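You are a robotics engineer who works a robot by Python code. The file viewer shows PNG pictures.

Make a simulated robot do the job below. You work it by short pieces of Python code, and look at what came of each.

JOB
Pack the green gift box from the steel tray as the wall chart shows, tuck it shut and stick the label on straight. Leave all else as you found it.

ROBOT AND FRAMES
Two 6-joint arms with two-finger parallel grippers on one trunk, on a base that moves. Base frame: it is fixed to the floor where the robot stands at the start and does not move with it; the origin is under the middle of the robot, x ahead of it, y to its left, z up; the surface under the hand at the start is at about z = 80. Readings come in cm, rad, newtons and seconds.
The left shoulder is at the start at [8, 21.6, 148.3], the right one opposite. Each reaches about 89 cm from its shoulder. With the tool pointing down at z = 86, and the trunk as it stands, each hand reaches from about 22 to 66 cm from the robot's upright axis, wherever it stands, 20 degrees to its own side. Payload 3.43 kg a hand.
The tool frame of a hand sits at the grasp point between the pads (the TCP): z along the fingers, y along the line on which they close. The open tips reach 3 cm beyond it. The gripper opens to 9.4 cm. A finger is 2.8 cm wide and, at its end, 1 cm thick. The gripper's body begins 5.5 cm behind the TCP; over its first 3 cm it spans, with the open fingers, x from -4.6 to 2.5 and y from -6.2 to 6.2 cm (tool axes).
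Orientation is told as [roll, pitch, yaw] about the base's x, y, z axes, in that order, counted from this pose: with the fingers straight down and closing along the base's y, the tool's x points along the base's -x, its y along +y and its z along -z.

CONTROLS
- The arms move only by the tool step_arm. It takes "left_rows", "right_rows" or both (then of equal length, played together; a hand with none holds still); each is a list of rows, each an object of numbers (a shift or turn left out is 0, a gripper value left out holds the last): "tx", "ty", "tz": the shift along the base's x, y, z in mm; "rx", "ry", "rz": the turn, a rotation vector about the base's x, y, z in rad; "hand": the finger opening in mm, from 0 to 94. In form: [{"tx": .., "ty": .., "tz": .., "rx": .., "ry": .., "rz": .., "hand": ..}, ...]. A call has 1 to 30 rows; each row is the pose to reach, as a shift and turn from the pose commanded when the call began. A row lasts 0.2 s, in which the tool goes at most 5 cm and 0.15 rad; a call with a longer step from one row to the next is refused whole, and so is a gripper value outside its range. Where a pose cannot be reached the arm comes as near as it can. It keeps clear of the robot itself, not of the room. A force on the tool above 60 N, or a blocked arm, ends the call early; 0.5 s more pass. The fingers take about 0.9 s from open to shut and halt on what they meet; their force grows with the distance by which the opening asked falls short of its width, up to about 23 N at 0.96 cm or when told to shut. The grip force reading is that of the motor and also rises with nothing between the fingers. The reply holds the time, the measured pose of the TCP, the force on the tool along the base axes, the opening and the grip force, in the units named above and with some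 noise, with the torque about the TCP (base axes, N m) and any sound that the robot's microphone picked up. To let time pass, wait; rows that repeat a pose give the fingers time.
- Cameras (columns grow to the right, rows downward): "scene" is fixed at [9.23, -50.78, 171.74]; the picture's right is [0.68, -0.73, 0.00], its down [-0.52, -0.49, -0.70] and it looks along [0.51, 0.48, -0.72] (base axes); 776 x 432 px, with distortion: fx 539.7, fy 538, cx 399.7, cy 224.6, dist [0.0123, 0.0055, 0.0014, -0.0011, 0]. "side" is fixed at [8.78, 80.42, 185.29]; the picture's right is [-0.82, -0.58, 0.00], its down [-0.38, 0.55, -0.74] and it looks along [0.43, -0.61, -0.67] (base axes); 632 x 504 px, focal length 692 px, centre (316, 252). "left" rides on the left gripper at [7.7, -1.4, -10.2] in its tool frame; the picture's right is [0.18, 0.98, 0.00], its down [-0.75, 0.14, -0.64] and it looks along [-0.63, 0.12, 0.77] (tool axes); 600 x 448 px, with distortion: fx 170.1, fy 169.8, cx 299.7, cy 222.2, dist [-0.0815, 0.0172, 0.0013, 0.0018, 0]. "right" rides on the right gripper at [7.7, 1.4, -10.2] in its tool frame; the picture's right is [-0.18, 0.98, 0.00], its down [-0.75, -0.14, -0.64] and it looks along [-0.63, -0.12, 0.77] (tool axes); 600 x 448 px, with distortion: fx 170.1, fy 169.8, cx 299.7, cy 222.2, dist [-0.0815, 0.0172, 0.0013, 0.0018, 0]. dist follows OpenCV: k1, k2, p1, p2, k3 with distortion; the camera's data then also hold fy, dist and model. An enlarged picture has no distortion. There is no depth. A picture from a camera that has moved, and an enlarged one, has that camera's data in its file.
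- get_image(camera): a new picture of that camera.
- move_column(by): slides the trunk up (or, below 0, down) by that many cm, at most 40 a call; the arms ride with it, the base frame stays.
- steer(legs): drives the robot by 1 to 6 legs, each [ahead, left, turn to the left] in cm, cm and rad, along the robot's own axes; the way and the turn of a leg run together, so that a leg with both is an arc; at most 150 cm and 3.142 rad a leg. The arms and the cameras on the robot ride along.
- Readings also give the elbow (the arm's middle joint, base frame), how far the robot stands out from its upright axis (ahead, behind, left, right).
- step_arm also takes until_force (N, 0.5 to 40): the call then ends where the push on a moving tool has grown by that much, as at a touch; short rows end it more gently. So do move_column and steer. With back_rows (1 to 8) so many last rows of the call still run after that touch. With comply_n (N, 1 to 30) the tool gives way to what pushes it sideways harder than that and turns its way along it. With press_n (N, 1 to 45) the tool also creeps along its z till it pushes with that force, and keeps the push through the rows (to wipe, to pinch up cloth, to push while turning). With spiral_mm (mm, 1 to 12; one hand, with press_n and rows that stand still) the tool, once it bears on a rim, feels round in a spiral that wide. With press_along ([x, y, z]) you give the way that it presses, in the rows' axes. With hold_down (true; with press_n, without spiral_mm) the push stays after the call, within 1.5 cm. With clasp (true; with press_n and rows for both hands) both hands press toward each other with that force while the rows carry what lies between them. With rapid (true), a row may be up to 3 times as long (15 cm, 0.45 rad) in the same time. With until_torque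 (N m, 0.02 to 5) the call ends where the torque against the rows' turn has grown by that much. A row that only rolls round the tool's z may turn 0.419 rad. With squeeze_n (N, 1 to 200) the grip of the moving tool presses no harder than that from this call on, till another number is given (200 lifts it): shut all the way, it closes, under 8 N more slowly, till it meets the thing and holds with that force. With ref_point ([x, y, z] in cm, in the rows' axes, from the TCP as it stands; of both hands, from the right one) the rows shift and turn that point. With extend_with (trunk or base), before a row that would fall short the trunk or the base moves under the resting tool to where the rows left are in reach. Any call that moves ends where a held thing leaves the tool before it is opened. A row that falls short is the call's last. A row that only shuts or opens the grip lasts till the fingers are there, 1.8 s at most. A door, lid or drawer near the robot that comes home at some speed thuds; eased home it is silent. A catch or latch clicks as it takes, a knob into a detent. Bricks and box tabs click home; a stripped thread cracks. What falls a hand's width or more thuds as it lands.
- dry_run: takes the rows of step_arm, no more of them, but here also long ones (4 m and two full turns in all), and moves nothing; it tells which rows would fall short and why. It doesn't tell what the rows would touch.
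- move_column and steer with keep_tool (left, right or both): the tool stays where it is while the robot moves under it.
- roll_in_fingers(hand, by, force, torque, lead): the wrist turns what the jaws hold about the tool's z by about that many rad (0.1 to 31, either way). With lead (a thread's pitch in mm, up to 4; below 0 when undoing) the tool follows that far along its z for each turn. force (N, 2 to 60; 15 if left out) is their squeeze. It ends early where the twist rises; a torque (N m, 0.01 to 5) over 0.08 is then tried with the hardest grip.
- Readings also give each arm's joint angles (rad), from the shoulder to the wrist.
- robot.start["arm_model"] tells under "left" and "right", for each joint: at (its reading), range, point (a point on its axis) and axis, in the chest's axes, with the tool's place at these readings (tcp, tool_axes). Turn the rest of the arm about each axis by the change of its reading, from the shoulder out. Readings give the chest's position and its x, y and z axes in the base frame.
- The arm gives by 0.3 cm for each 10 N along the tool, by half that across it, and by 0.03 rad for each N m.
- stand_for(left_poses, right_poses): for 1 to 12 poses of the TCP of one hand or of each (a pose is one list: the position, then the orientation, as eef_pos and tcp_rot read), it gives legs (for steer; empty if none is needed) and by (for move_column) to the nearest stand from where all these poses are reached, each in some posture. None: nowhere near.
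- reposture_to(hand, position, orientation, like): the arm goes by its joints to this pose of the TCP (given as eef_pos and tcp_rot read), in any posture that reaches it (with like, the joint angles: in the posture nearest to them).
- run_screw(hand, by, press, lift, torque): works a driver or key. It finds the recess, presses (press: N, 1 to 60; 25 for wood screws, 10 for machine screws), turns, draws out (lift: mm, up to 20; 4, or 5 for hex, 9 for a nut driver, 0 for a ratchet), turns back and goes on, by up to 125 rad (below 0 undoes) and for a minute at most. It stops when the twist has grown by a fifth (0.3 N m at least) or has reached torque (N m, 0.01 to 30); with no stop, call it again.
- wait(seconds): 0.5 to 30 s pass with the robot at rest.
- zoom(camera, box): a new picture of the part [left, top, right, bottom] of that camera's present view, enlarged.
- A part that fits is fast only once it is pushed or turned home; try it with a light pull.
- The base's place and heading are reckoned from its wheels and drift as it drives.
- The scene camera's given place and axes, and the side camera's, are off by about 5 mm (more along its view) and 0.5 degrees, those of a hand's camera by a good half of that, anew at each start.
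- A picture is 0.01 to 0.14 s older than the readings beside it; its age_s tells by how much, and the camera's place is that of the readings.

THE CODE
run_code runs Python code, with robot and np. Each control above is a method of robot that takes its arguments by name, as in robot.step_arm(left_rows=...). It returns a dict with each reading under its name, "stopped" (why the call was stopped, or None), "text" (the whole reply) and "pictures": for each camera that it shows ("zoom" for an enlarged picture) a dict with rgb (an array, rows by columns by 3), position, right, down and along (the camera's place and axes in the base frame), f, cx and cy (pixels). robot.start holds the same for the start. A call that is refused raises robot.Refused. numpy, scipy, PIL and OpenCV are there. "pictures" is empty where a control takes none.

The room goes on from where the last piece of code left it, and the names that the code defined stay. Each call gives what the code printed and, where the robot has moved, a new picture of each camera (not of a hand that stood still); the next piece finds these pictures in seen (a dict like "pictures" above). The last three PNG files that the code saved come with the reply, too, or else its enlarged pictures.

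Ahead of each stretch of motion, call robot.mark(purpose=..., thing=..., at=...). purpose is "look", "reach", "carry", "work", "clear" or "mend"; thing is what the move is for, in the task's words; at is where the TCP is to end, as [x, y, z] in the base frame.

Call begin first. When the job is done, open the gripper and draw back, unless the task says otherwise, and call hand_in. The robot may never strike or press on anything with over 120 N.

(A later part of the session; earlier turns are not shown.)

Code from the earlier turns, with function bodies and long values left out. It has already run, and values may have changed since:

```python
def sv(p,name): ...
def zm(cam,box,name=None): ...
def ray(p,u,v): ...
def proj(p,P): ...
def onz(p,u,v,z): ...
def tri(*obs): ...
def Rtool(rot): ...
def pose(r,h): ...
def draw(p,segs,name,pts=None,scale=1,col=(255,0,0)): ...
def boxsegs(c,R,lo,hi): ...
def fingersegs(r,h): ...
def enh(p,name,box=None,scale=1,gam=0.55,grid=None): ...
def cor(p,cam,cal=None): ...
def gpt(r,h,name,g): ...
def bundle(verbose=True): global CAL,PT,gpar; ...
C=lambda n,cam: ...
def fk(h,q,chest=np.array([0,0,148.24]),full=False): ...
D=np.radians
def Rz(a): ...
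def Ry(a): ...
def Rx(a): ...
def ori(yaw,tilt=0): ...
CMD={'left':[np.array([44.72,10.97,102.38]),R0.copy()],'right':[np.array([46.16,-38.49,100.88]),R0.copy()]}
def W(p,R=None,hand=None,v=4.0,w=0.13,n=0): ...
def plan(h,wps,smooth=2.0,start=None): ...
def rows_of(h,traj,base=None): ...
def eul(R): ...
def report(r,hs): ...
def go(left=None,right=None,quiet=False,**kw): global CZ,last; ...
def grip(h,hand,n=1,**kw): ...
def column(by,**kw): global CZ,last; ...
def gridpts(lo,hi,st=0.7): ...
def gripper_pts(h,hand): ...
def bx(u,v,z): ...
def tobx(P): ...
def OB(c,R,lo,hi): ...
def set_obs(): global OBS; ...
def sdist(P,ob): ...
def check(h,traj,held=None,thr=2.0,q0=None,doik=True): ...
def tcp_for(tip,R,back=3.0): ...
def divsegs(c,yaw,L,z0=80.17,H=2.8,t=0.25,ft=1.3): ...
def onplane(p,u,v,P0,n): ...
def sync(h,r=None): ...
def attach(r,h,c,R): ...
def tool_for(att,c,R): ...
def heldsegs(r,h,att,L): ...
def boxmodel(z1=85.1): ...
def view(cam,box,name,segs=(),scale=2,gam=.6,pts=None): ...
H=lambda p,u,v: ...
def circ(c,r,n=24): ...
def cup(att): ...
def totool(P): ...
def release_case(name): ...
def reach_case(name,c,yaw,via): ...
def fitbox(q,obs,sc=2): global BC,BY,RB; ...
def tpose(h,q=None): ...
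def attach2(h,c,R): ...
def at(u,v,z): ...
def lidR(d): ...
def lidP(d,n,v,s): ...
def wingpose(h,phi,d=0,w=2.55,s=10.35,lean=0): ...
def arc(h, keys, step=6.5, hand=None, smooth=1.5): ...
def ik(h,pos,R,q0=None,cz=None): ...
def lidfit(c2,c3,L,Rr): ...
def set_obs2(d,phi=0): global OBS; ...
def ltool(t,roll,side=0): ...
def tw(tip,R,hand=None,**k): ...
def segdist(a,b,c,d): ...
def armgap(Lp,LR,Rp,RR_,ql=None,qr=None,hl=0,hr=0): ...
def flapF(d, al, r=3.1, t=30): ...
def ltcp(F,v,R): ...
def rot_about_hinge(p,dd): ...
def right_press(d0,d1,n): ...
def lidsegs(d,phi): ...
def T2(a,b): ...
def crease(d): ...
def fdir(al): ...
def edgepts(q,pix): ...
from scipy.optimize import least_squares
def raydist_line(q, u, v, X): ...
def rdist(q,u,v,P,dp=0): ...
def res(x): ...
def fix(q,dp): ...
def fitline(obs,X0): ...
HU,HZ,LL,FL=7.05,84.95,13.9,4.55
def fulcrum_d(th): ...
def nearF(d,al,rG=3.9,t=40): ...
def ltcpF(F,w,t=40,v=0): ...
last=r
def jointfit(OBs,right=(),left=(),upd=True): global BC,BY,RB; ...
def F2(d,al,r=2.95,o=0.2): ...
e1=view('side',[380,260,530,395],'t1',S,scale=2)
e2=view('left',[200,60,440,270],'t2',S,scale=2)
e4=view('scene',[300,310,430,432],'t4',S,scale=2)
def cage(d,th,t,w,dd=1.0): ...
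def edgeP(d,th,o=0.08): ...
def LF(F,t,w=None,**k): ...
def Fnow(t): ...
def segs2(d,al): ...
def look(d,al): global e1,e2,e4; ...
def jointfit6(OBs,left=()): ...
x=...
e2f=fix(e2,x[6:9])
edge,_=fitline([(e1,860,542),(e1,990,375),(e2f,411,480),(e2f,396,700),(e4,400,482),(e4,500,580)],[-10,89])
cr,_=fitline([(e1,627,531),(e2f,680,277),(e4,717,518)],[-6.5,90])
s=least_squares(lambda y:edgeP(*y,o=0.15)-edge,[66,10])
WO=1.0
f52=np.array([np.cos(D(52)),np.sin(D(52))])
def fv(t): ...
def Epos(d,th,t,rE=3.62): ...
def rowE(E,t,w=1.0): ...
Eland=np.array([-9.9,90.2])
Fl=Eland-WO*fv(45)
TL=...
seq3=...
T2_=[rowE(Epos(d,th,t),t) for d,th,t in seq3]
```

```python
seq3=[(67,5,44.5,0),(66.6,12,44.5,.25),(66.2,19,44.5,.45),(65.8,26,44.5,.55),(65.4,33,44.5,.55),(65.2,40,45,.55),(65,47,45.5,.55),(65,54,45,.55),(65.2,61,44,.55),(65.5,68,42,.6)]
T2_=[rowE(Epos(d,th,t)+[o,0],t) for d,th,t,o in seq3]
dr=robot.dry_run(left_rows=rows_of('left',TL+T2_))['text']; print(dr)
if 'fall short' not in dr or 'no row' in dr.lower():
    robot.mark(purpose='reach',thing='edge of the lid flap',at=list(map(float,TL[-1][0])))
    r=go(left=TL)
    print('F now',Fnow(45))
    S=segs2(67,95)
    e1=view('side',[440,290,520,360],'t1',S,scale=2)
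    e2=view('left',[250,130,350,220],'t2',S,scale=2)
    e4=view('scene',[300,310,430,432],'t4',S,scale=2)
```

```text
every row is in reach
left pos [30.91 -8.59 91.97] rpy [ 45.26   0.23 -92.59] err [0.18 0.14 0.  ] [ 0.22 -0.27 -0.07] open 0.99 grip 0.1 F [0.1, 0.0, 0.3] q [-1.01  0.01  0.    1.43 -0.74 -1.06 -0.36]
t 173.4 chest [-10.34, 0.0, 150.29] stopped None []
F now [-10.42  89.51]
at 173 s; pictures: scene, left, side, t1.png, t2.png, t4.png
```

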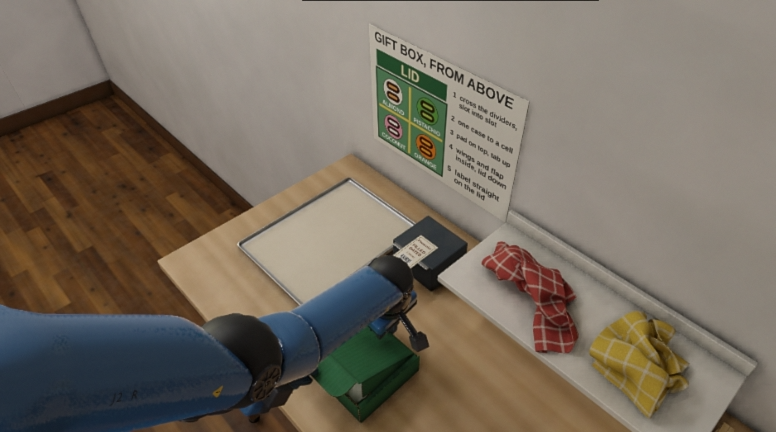

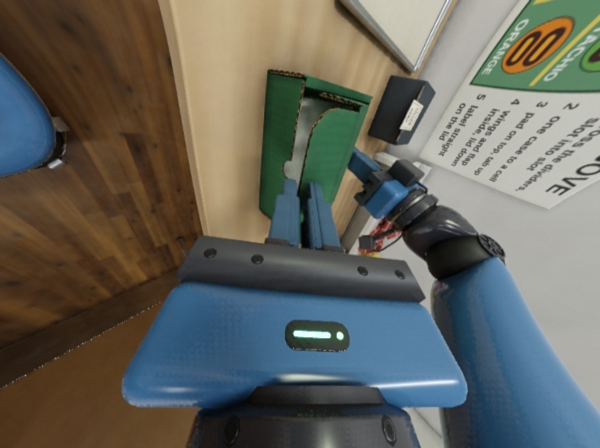

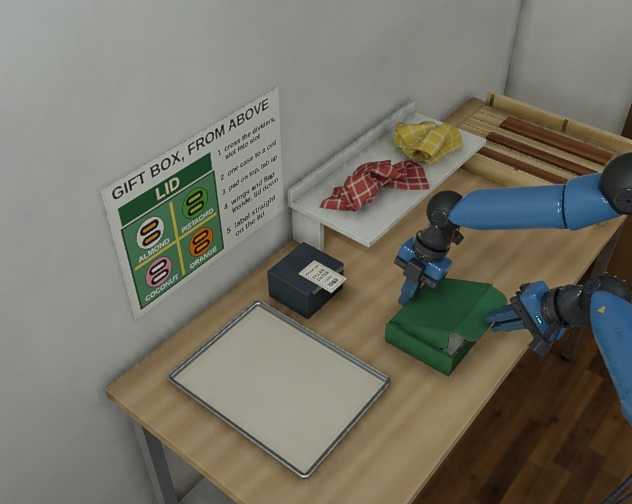

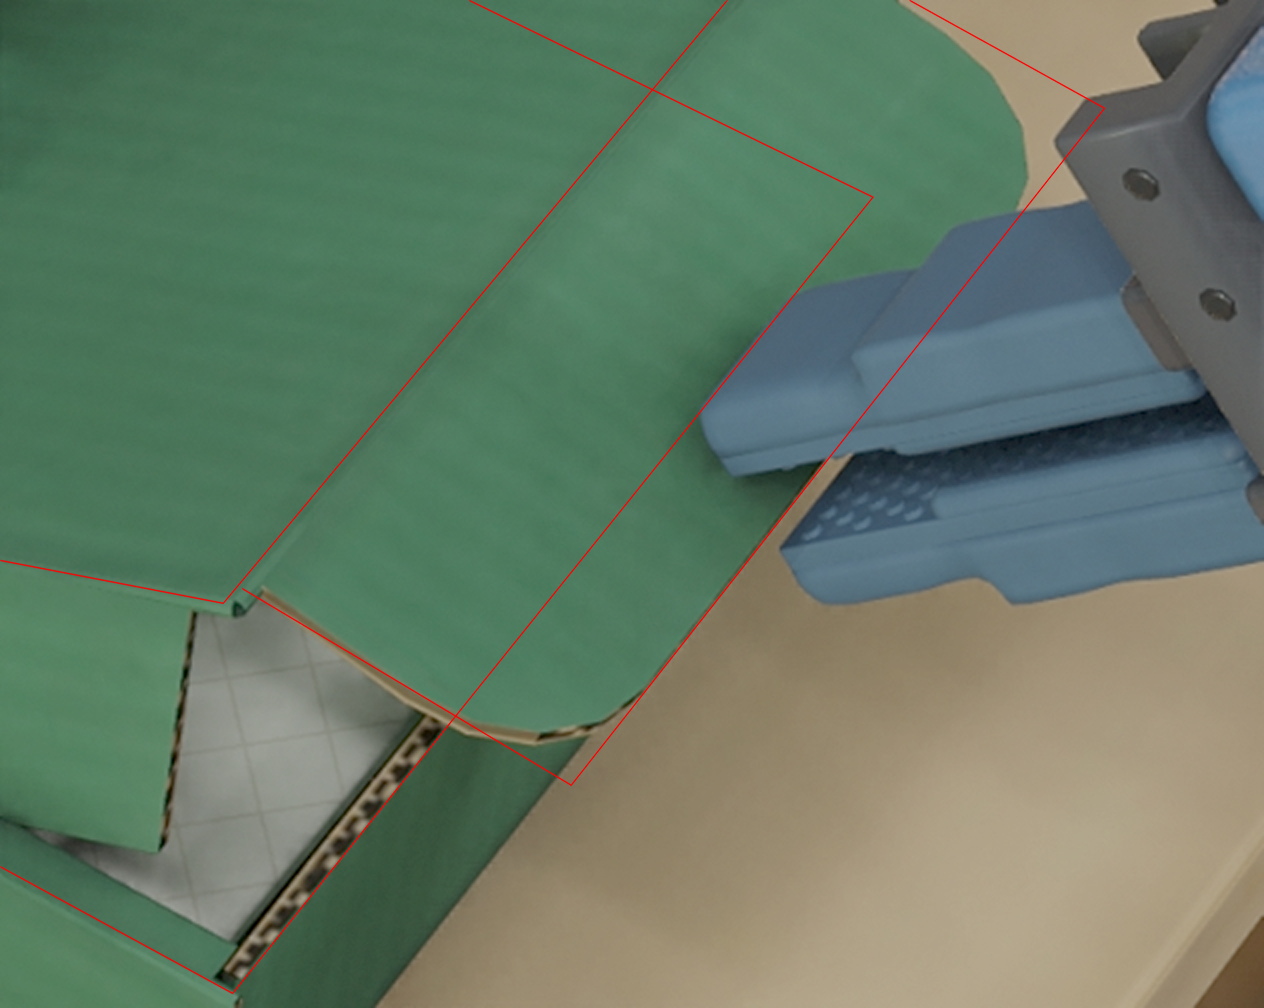

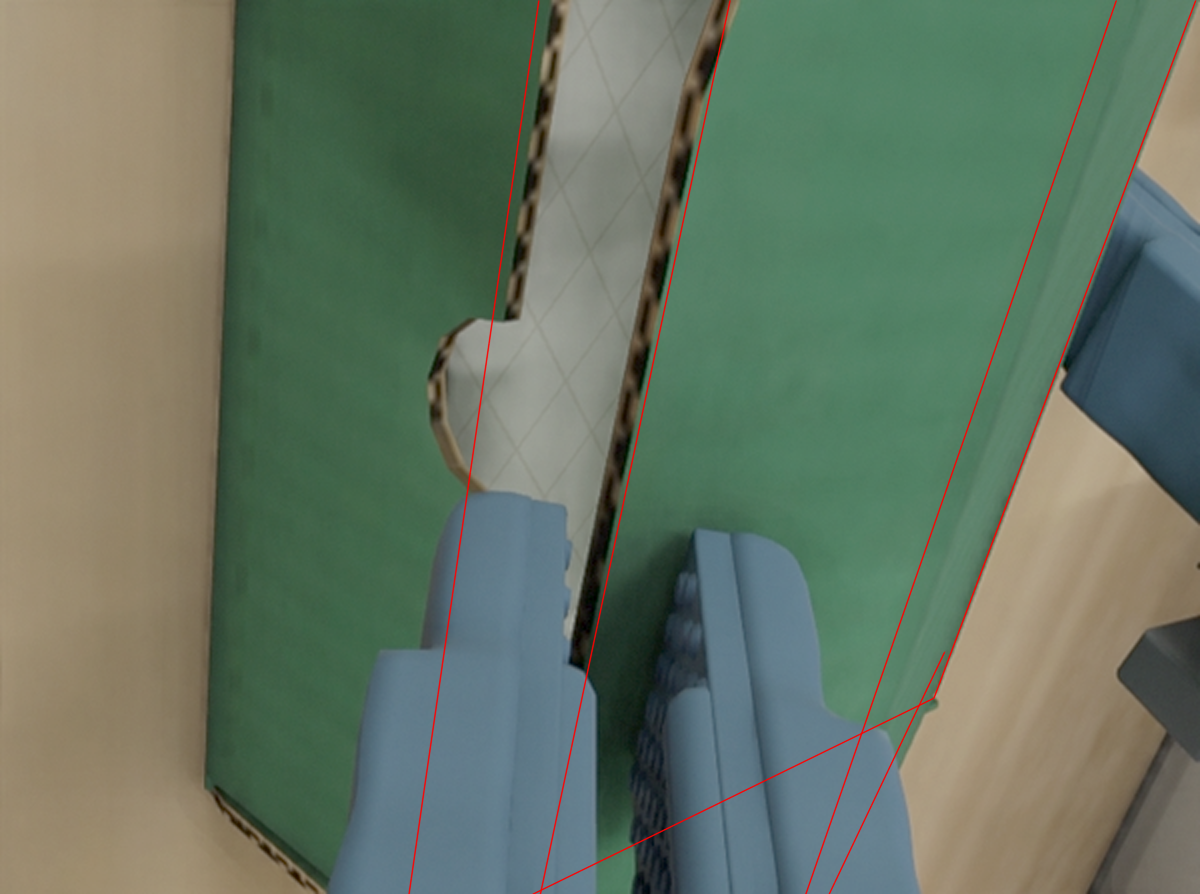

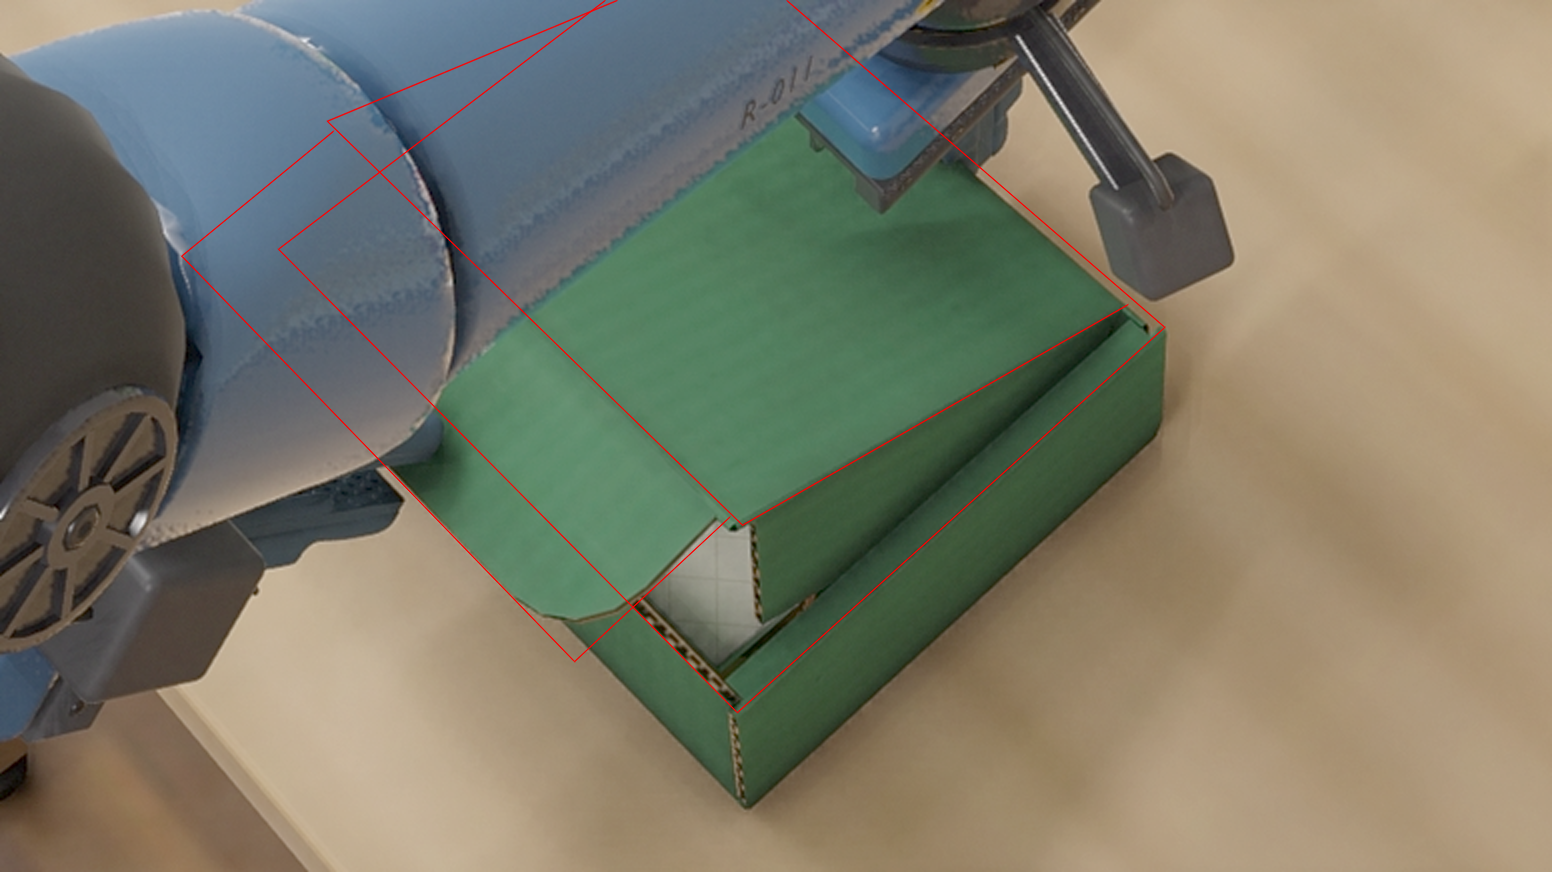

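```python
robot.mark(purpose='work',thing='lid flap of the gift box',at=list(map(float,T2_[-1][0])))
r=go(left=T2_+[T2_[-1]]*2,until_force=24)
print(r.get('left_mean force'),r.get('right_mean force'),'F now',Fnow(42))
look(65.5,158)
```

```text
left pos [33.85 -8.78 89.73] rpy [ 42.28   0.23 -92.48] err [-0.04  0.09  0.19] [ 0.22 -0.29  0.05] open 0.96 grip 0.0 F [-5.4, 0.7, 1.9] q [-0.93  0.09  0.    1.29 -0.68 -0.98 -0.42]
t 175.9 chest [-10.37, -0.01, 150.29] stopped None []
[-5.44, -0.52, 2.37] [4.76, 0.38, 0.01] F now [-7.59 87.19]
at 176 s; pictures: scene, left, side, t1.png, t2.png, t4.png
```

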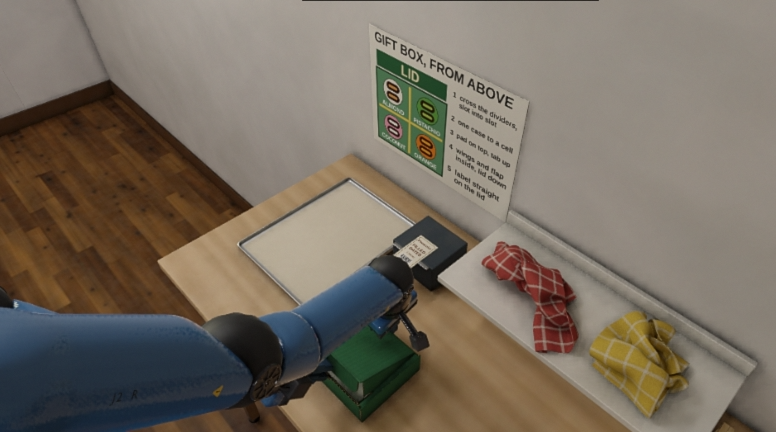

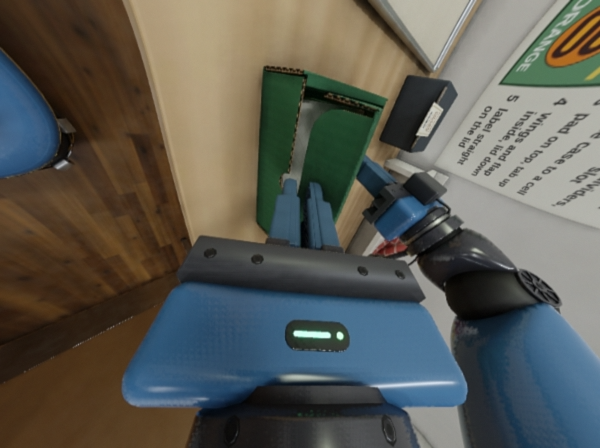

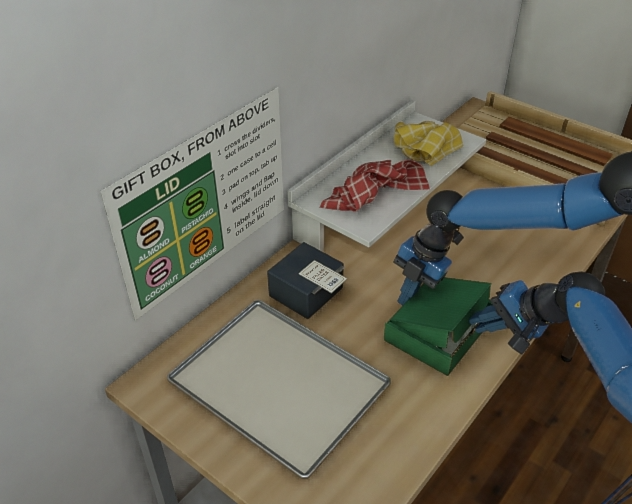

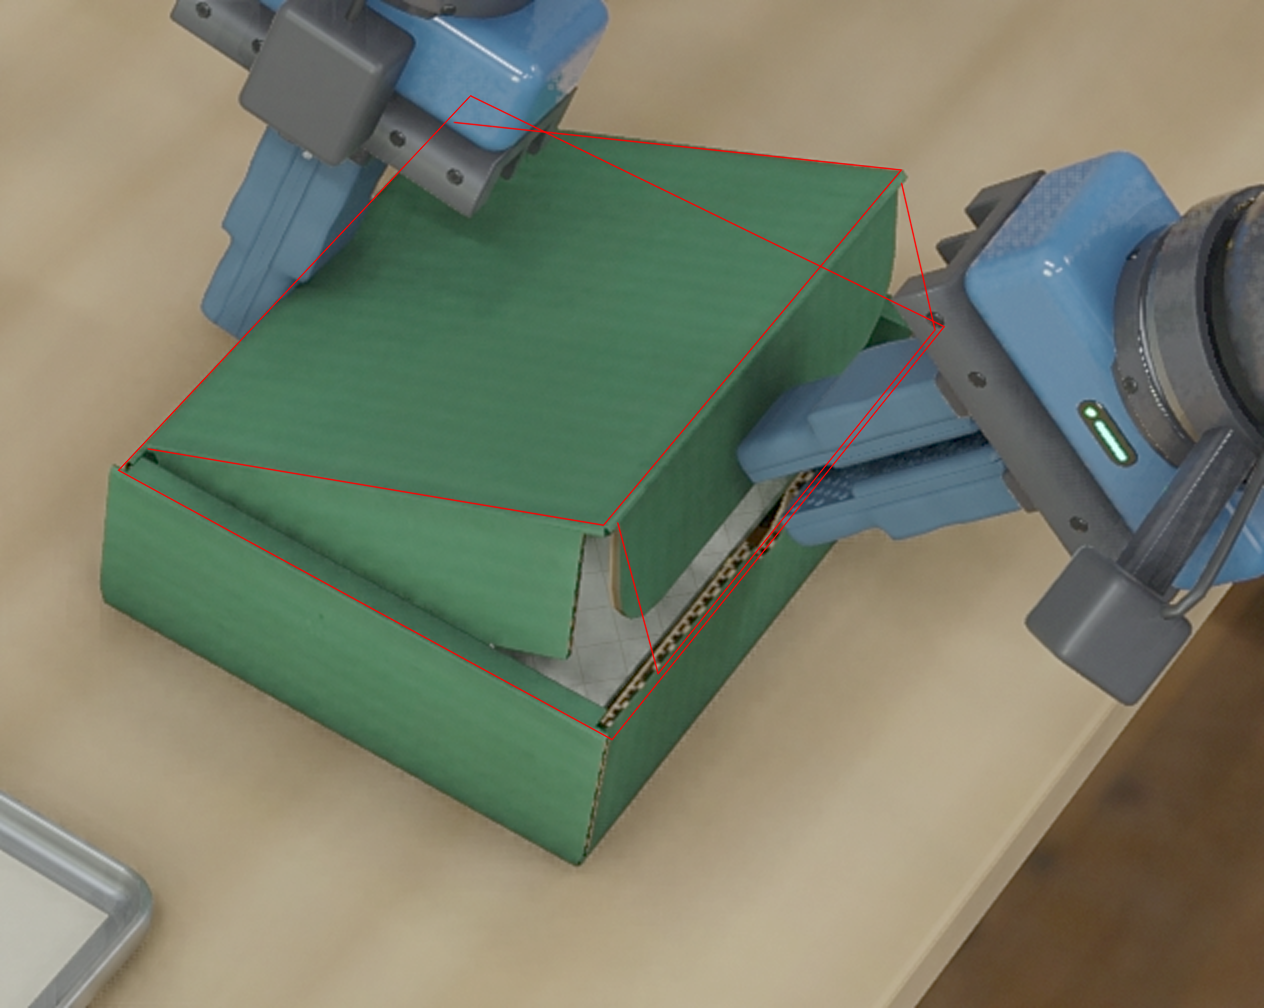

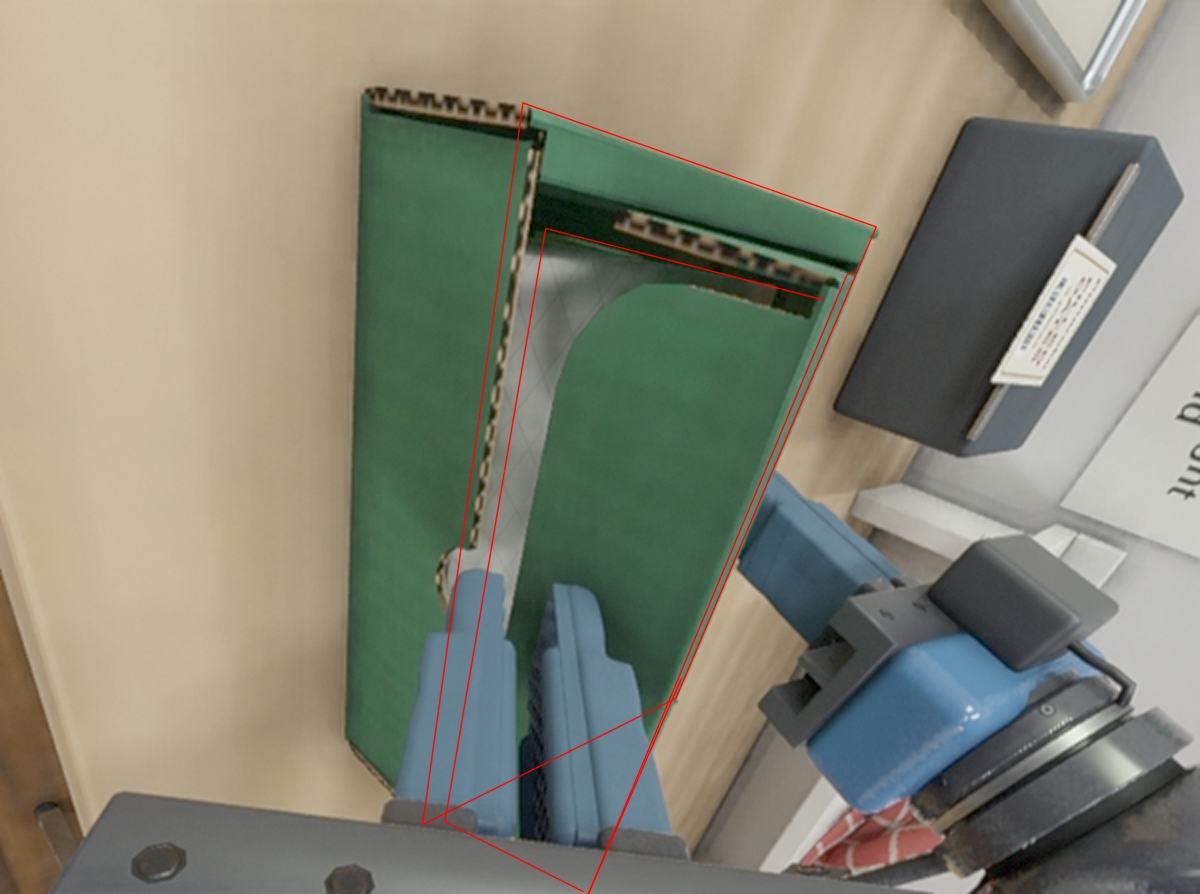

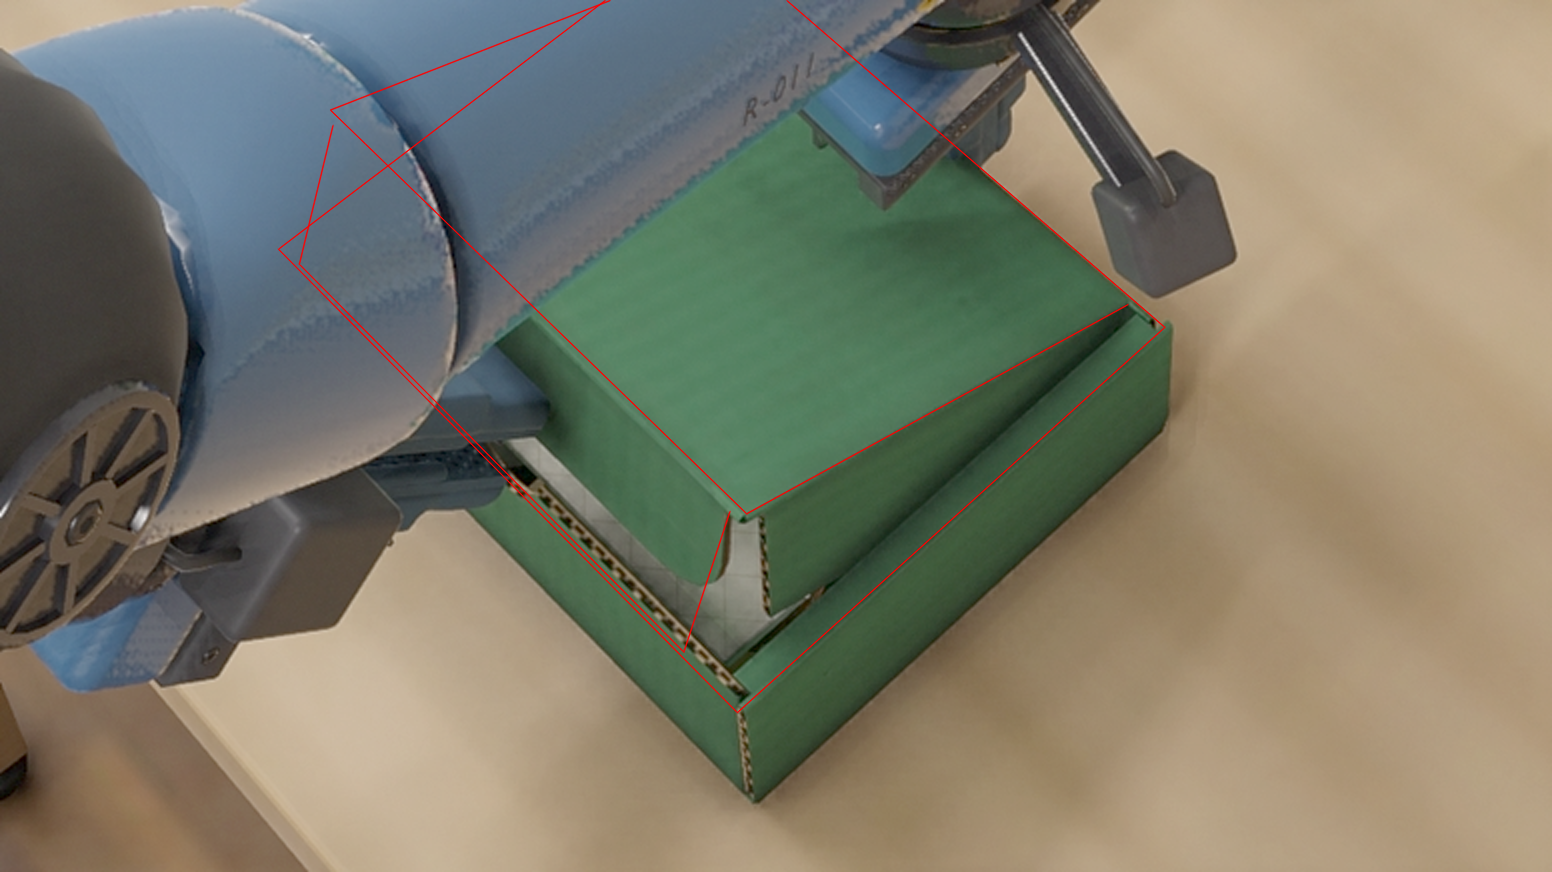

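```python
x=jointfit([(e1,112,465,(1,1,1)),(e1,101,595,(1,1,0)),(e1,609,738,(-1,1,1)),(e1,579,865,(-1,1,0)),(e4,741,707,(-1,-1,1)),(e4,756,803,(-1,-1,0)),(e4,1171,322,(1,-1,1)),(e4,1168,421,(1,-1,0)),
(e2,366,90,(-1,1,0)),(e2,530,108,(-1,1,1)),(e2,879,233,(1,1,1))],left=[e2])
e2f=fix(e2,x[6:9])
edge,_=fitline([(e1,690,565),(e1,740,497),(e2f,548,420),(e2f,520,580),(e4,560,462),(e4,650,547)],[-6,86]); print('flap edge',edge,_)
cr,_=fitline([(e1,620,531),(e1,899,190),(e2f,809,317),(e4,729,516)],[-6,90]); print('crease',cr,_, 'angle',np.degrees(np.arctan2(*(cr-edge)[::-1])),np.linalg.norm(cr-edge))
print('wall inner top edge',fitline([(e1,700,607),(e1,640,681),(e2f,510,350),(e2f,491,460),(e4,600,535),(e4,680,620)],[-7,85]))
print('lid corner L',tobx(tri(H(e1,605,534),H(e2f,838,281))[0]),'R',tobx(tri(H(e1,906,174),H(e4,743,520))[0]))
Fn=Fnow(42); print('F',Fn,'E',Fn+fv(42),'E seen',tobx(tri(H(e1,756,484),H(e2f,554,584))[0]))
print('tip radius',np.linalg.norm(edge-[HU,HZ]))
```

```text
box [43.29 -9.4  -2.44] right bias [ 0.  0. -0.] left bias [-0.02  0.07 -0.05]
[0.03 0.05 0.12 0.02 0.08 0.02 0.01 0.14 0.06 0.09 0.05]
flap edge [-6.53 86.24] [ 0.05 -0.05  0.05 -0.05  0.04 -0.04]
crease [-6.05 90.63] [ 0.05 -0.03 -0.   -0.02] angle 83.76609399398517 4.416980819002609
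wall inner top edge (array([-6.98, 85.15]), array([ 0.13,  0.12, -0.02,  0.02, -0.16, -0.08]))
lid corner L [-5.86  7.74 90.71] R [-5.92 -7.7  90.77]
F [-7.8  87.19] E [-7.06 87.86] E seen [-7.05  1.47 87.75]
tip radius 13.63934580762285
at 176 s; pictures: none, as the robot has not moved
```

```python
Ucmd=tobx(CMD['left'][0]+3*CMD['left'][1][:,2])[[0,2]]+(0.5+0.85)*fv(42); print('U cmd',Ucmd)
def rot2(P,a,c=np.array([HU,HZ])):
    M=np.array([[np.cos(D(a)),-np.sin(D(a))],[np.sin(D(a)),np.cos(D(a))]]); return c+M@(P-c)
def rowU(U,t,w=1.0): return rowE(U-0.85*fv(t),t,w)
TL=[rowU(rot2(Ucmd,a)+[0.05,0],42-0.4*a) for a in(1.2,2.6,4.0,5.3)]
robot.mark(purpose='work',thing='lid flap into the gift box',at=list(map(float,TL[-1][0])))
r=go(left=TL+[TL[-1]],until_force=15)
print(r.get('left_mean force'),r.get('right_mean force'),'F now',Fnow(39.9))
look(70.8,178)
```

```text
U cmd [-6.41 88.21]
left pos [33.8  -8.83 88.36] rpy [ 40.34   0.29 -92.53] err [ 0.06  0.06 -0.03] [ 0.27 -0.47 -0.09] open 0.97 grip 0.1 F [-4.1, -0.1, 1.7] q [-0.92  0.11  0.    1.24 -0.65 -0.96 -0.42]
t 177.2 chest [-10.42, -0.03, 150.26] stopped None []
None None F now [-7.94 85.76]
at 177 s; pictures: scene, left, side, t1.png, t2.png, t4.png
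```

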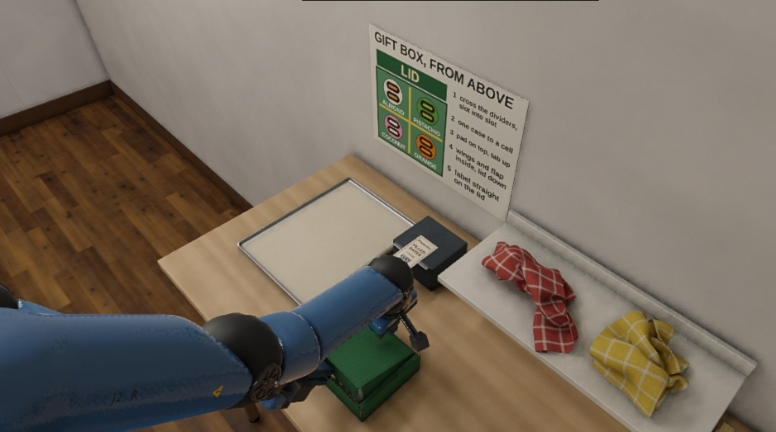

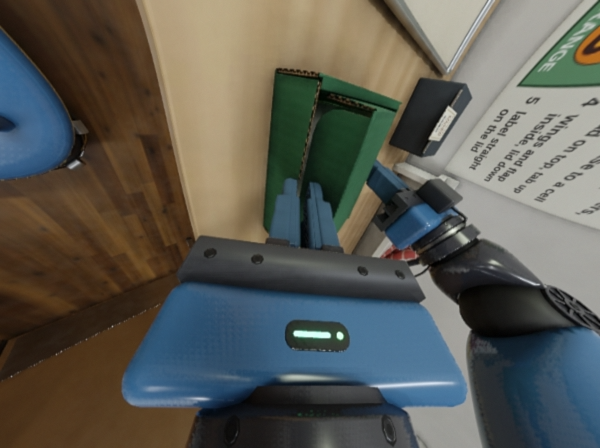

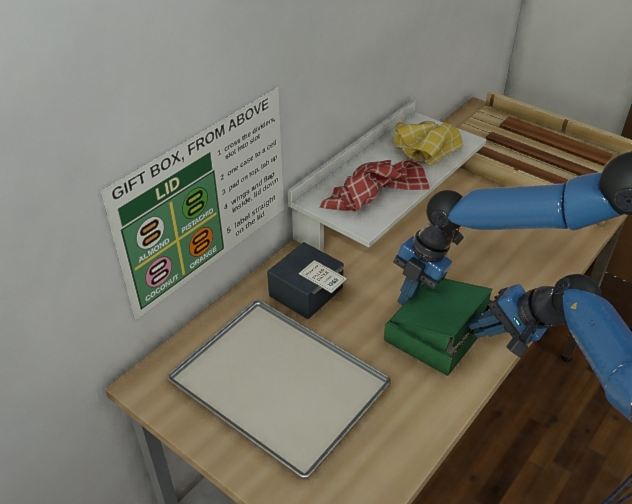

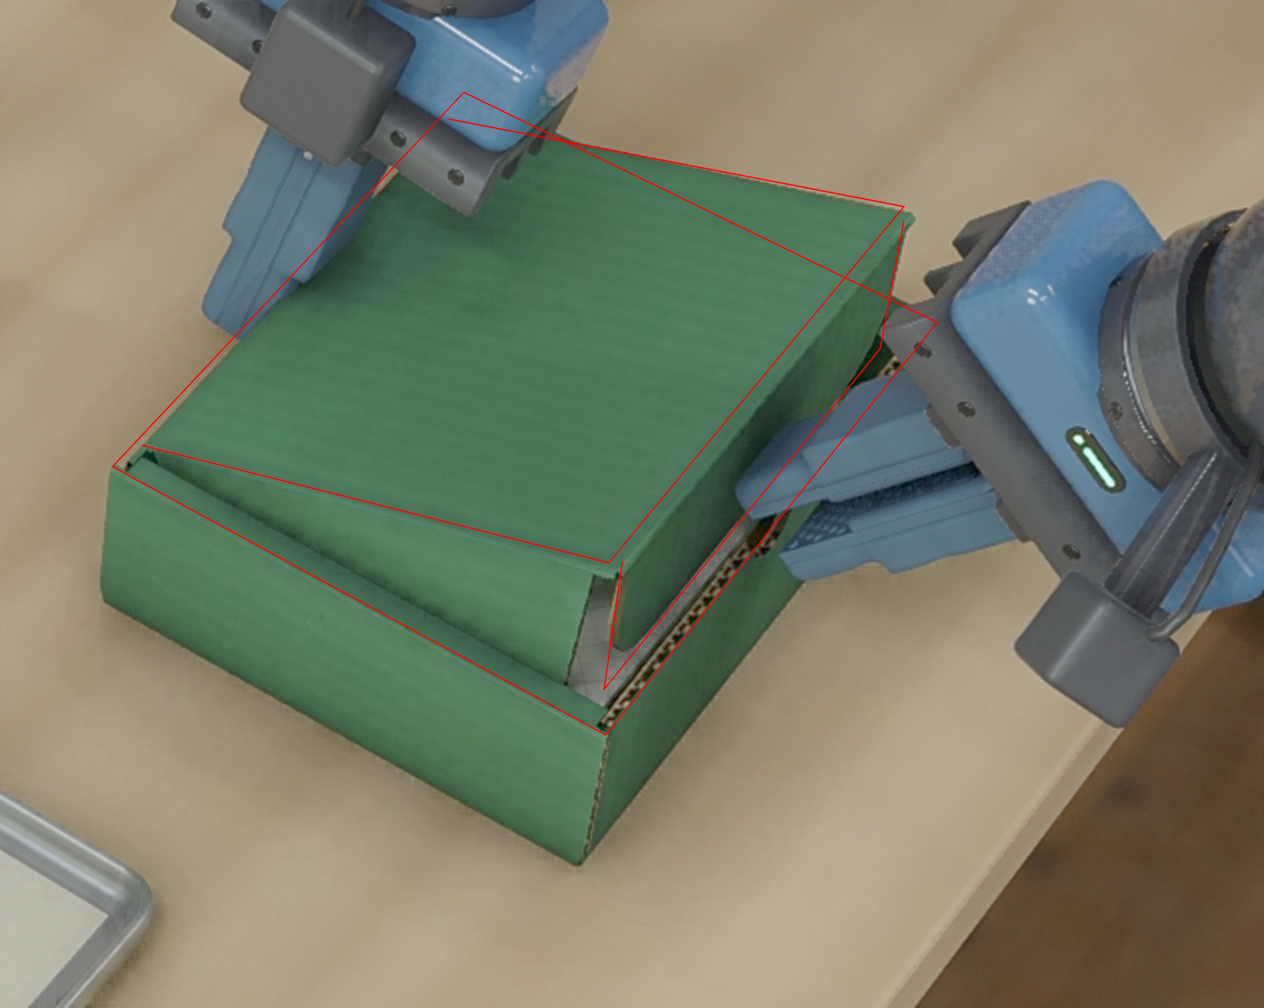

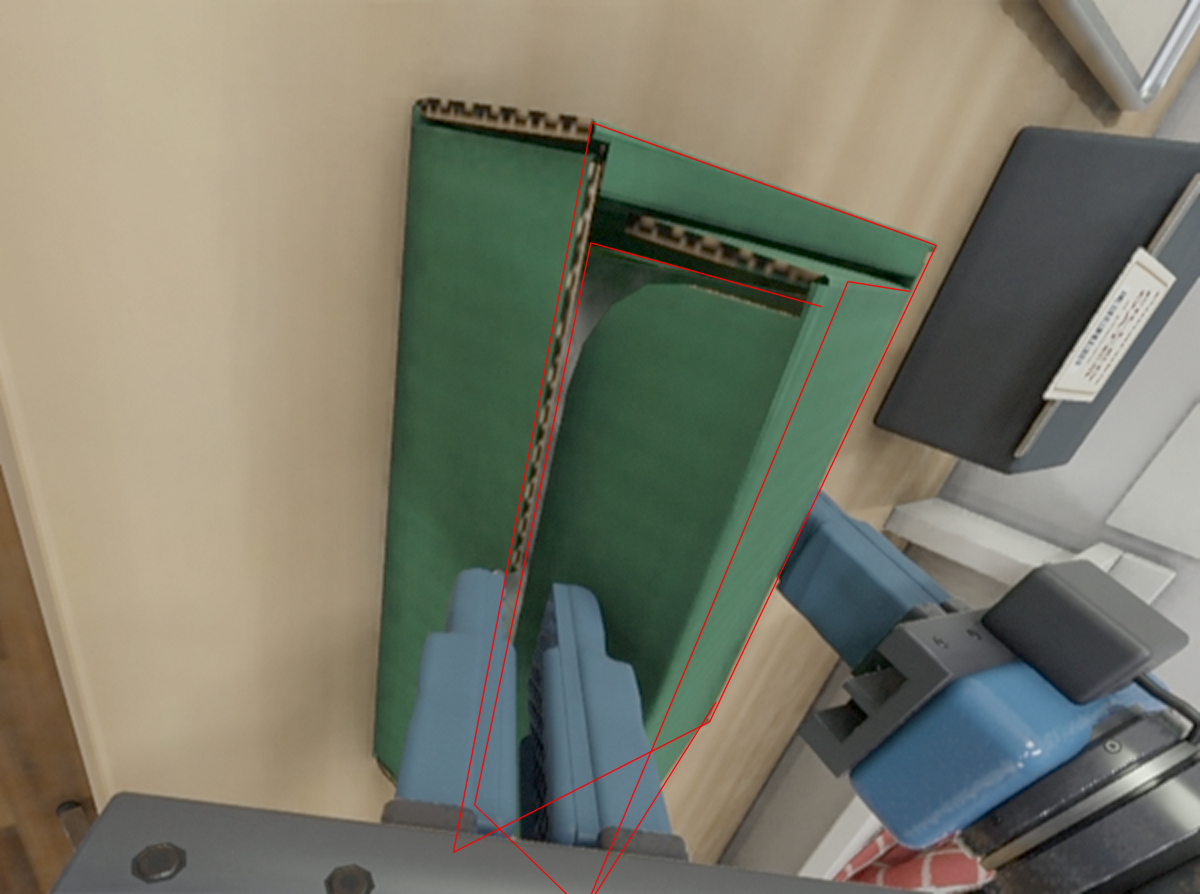

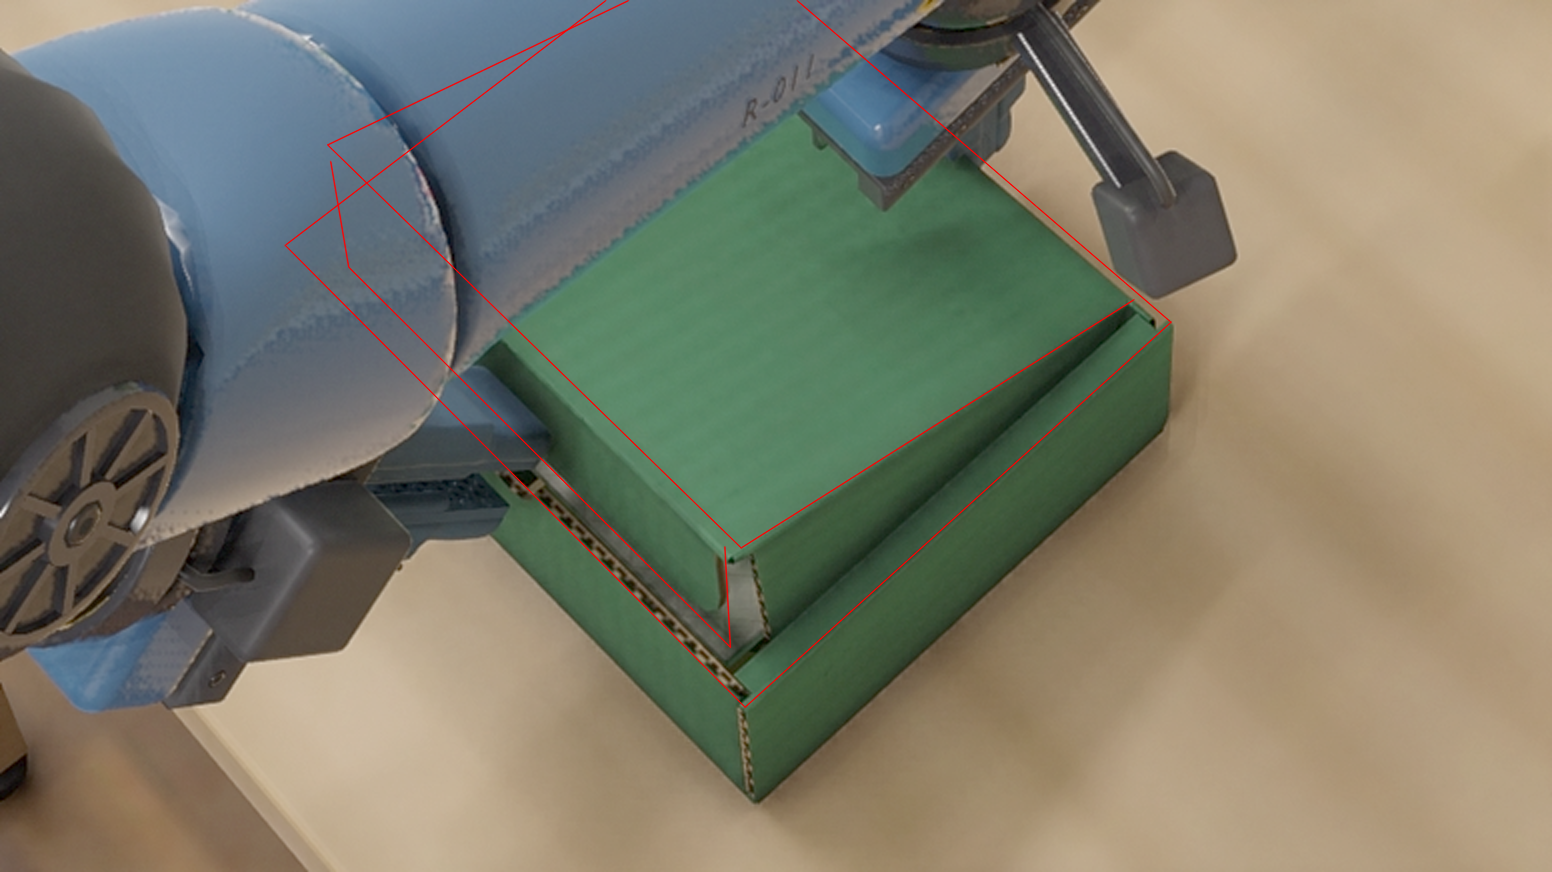

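```python
TL=[rowU(rot2(Ucmd,a)+[o,0],42-0.45*a) for a,o in((6.7,0.05),(8.0,0),(9.0,-0.08))]
U9=rot2(Ucmd,9.0); print(U9)
def WG(G,t,w=0,**k):  # lowest outer corner of the near finger
    return W(ltcpF(np.array(G)+0.9*fv(t),w,t,0.1),ltool(t,-90),w*10,**k)
TL2=plan('left',[W(*rowU(U9+[-0.9,0.15],38),v=0.55),W(*rowU(np.array([-7.5,90.6]),38),v=1.5),WG([-7.4,89.5],38,0,v=1.3),WG([-5.3,89.0],38,0,v=1.1)],smooth=1.5,start=TL[-1])
pR,RR_=pose(last,'right')
for p,R,w in (TL+TL2):
    t=np.degrees(np.arccos(-R[2,2])); M=tobx(p+3*R[:,2])[[0,2]]
    g=armgap(p,R,pR,RR_,np.array(last['left_joint angles']),np.array(last['right_joint angles']),w,0)
    print(round(w),'G',M-(w/20+.9)*fv(t),'E',M+w/20*fv(t),'U',M+(w/20+.85)*fv(t),g['hands'],g['fore'])
dr=robot.dry_run(left_rows=rows_of('left',TL+TL2))['text']; print(dr)
```

```text
[-6.75 86.06]
10 G [-8.78 84.89] E [-7.31 86.08] U [-6.65 86.62] 8.9 6.9
10 G [-8.89 84.6 ] E [-7.4  85.78] U [-6.73 86.3 ] 9.1 6.9
10 G [-9.   84.37] E [-7.5  85.54] U [-6.83 86.06] 9.3 7.0
10 G [-9.16 84.4 ] E [-7.67 85.57] U [-7.   86.09] 9.5 7.1
10 G [-9.58 84.55] E [-8.08 85.72] U [-7.41 86.24] 9.8 7.2
10 G [-9.78 85.36] E [-8.28 86.53] U [-7.61 87.05] 9.6 6.7
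10 G [-9.74 86.74] E [-8.25 87.91] U [-7.58 88.43] 9.2 5.7
10 G [-9.66 88.11] E [-8.17 89.27] U [-7.5 89.8] 8.9 4.8
7 G [-8.94 89.03] E [-7.7  90.01] U [-7.03 90.53] 8.3 3.9
2 G [-7.62 89.36] E [-6.78 90.02] U [-6.11 90.54] 7.4 3.3
0 G [-6.5  89.29] E [-5.79 89.84] U [-5.12 90.36] 6.4 2.9
0 G [-5.62 89.08] E [-4.91 89.63] U [-4.24 90.15] 5.5 2.6
0 G [-5.3 89. ] E [-4.59 89.55] U [-3.92 90.08] 5.2 2.5
every row is in reach
at 177 s; pictures: scene, side
```

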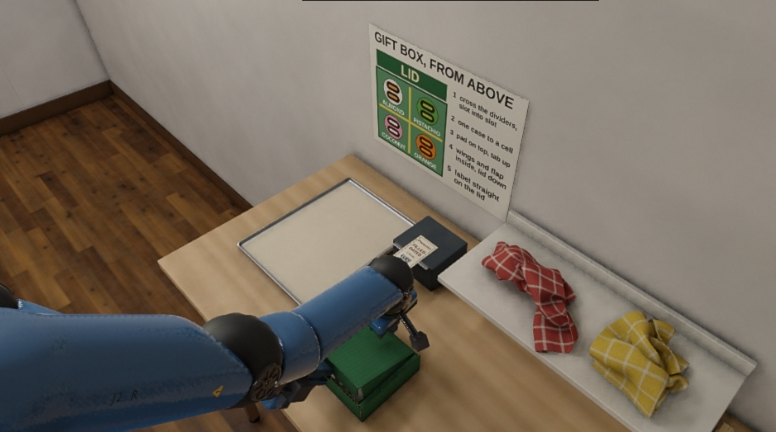

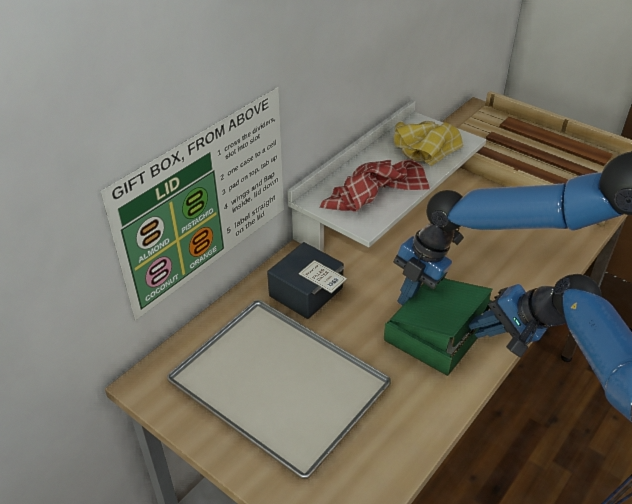

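```python
TL2=plan('left',[W(*rowU(U9+[-1.1,0.15],38),v=0.6),W(*rowU(np.array([-7.8,90.7]),38),v=1.5),WG([-7.4,89.6],38,0,v=1.3),WG([-5.4,89.1],38,0,v=1.1)],smooth=1.5,start=TL[-1])
robot.mark(purpose='work',thing='lid flap into the gift box',at=list(map(float,TL[-1][0])))
r=go(left=TL,until_force=15)
if not r['stopped']:
    robot.mark(purpose='reach',thing='lid of the gift box',at=list(map(float,TL2[-1][0])))
    r=go(left=TL2)
look(75.2,174)
```

```text
left pos [33.62 -8.89 87.61] rpy [ 38.27   0.29 -92.59] err [ 0.06 -0.01  0.01] [ 0.27 -0.34 -0.15] open 0.97 grip 0.1 F [-4.3, -0.8, 1.4] q [-0.91  0.12  0.    1.22 -0.62 -0.96 -0.44]
t 178.1 chest [-10.39, -0.04, 150.26] stopped None []
left pos [36.89 -9.   92.06] rpy [ 38.22   0.23 -92.59] err [0.12 0.02 0.04] [ 0.22 -0.23 -0.15] open 0.03 grip 2.8 F [0.4, 0.5, -0.3] q [-0.85  0.15  0.    1.32 -0.54 -1.04 -0.59]
t 180.7 chest [-10.26, 0.01, 150.27] stopped None []
at 181 s; pictures: scene, left, side, t1.png, t2.png, t4.png
```

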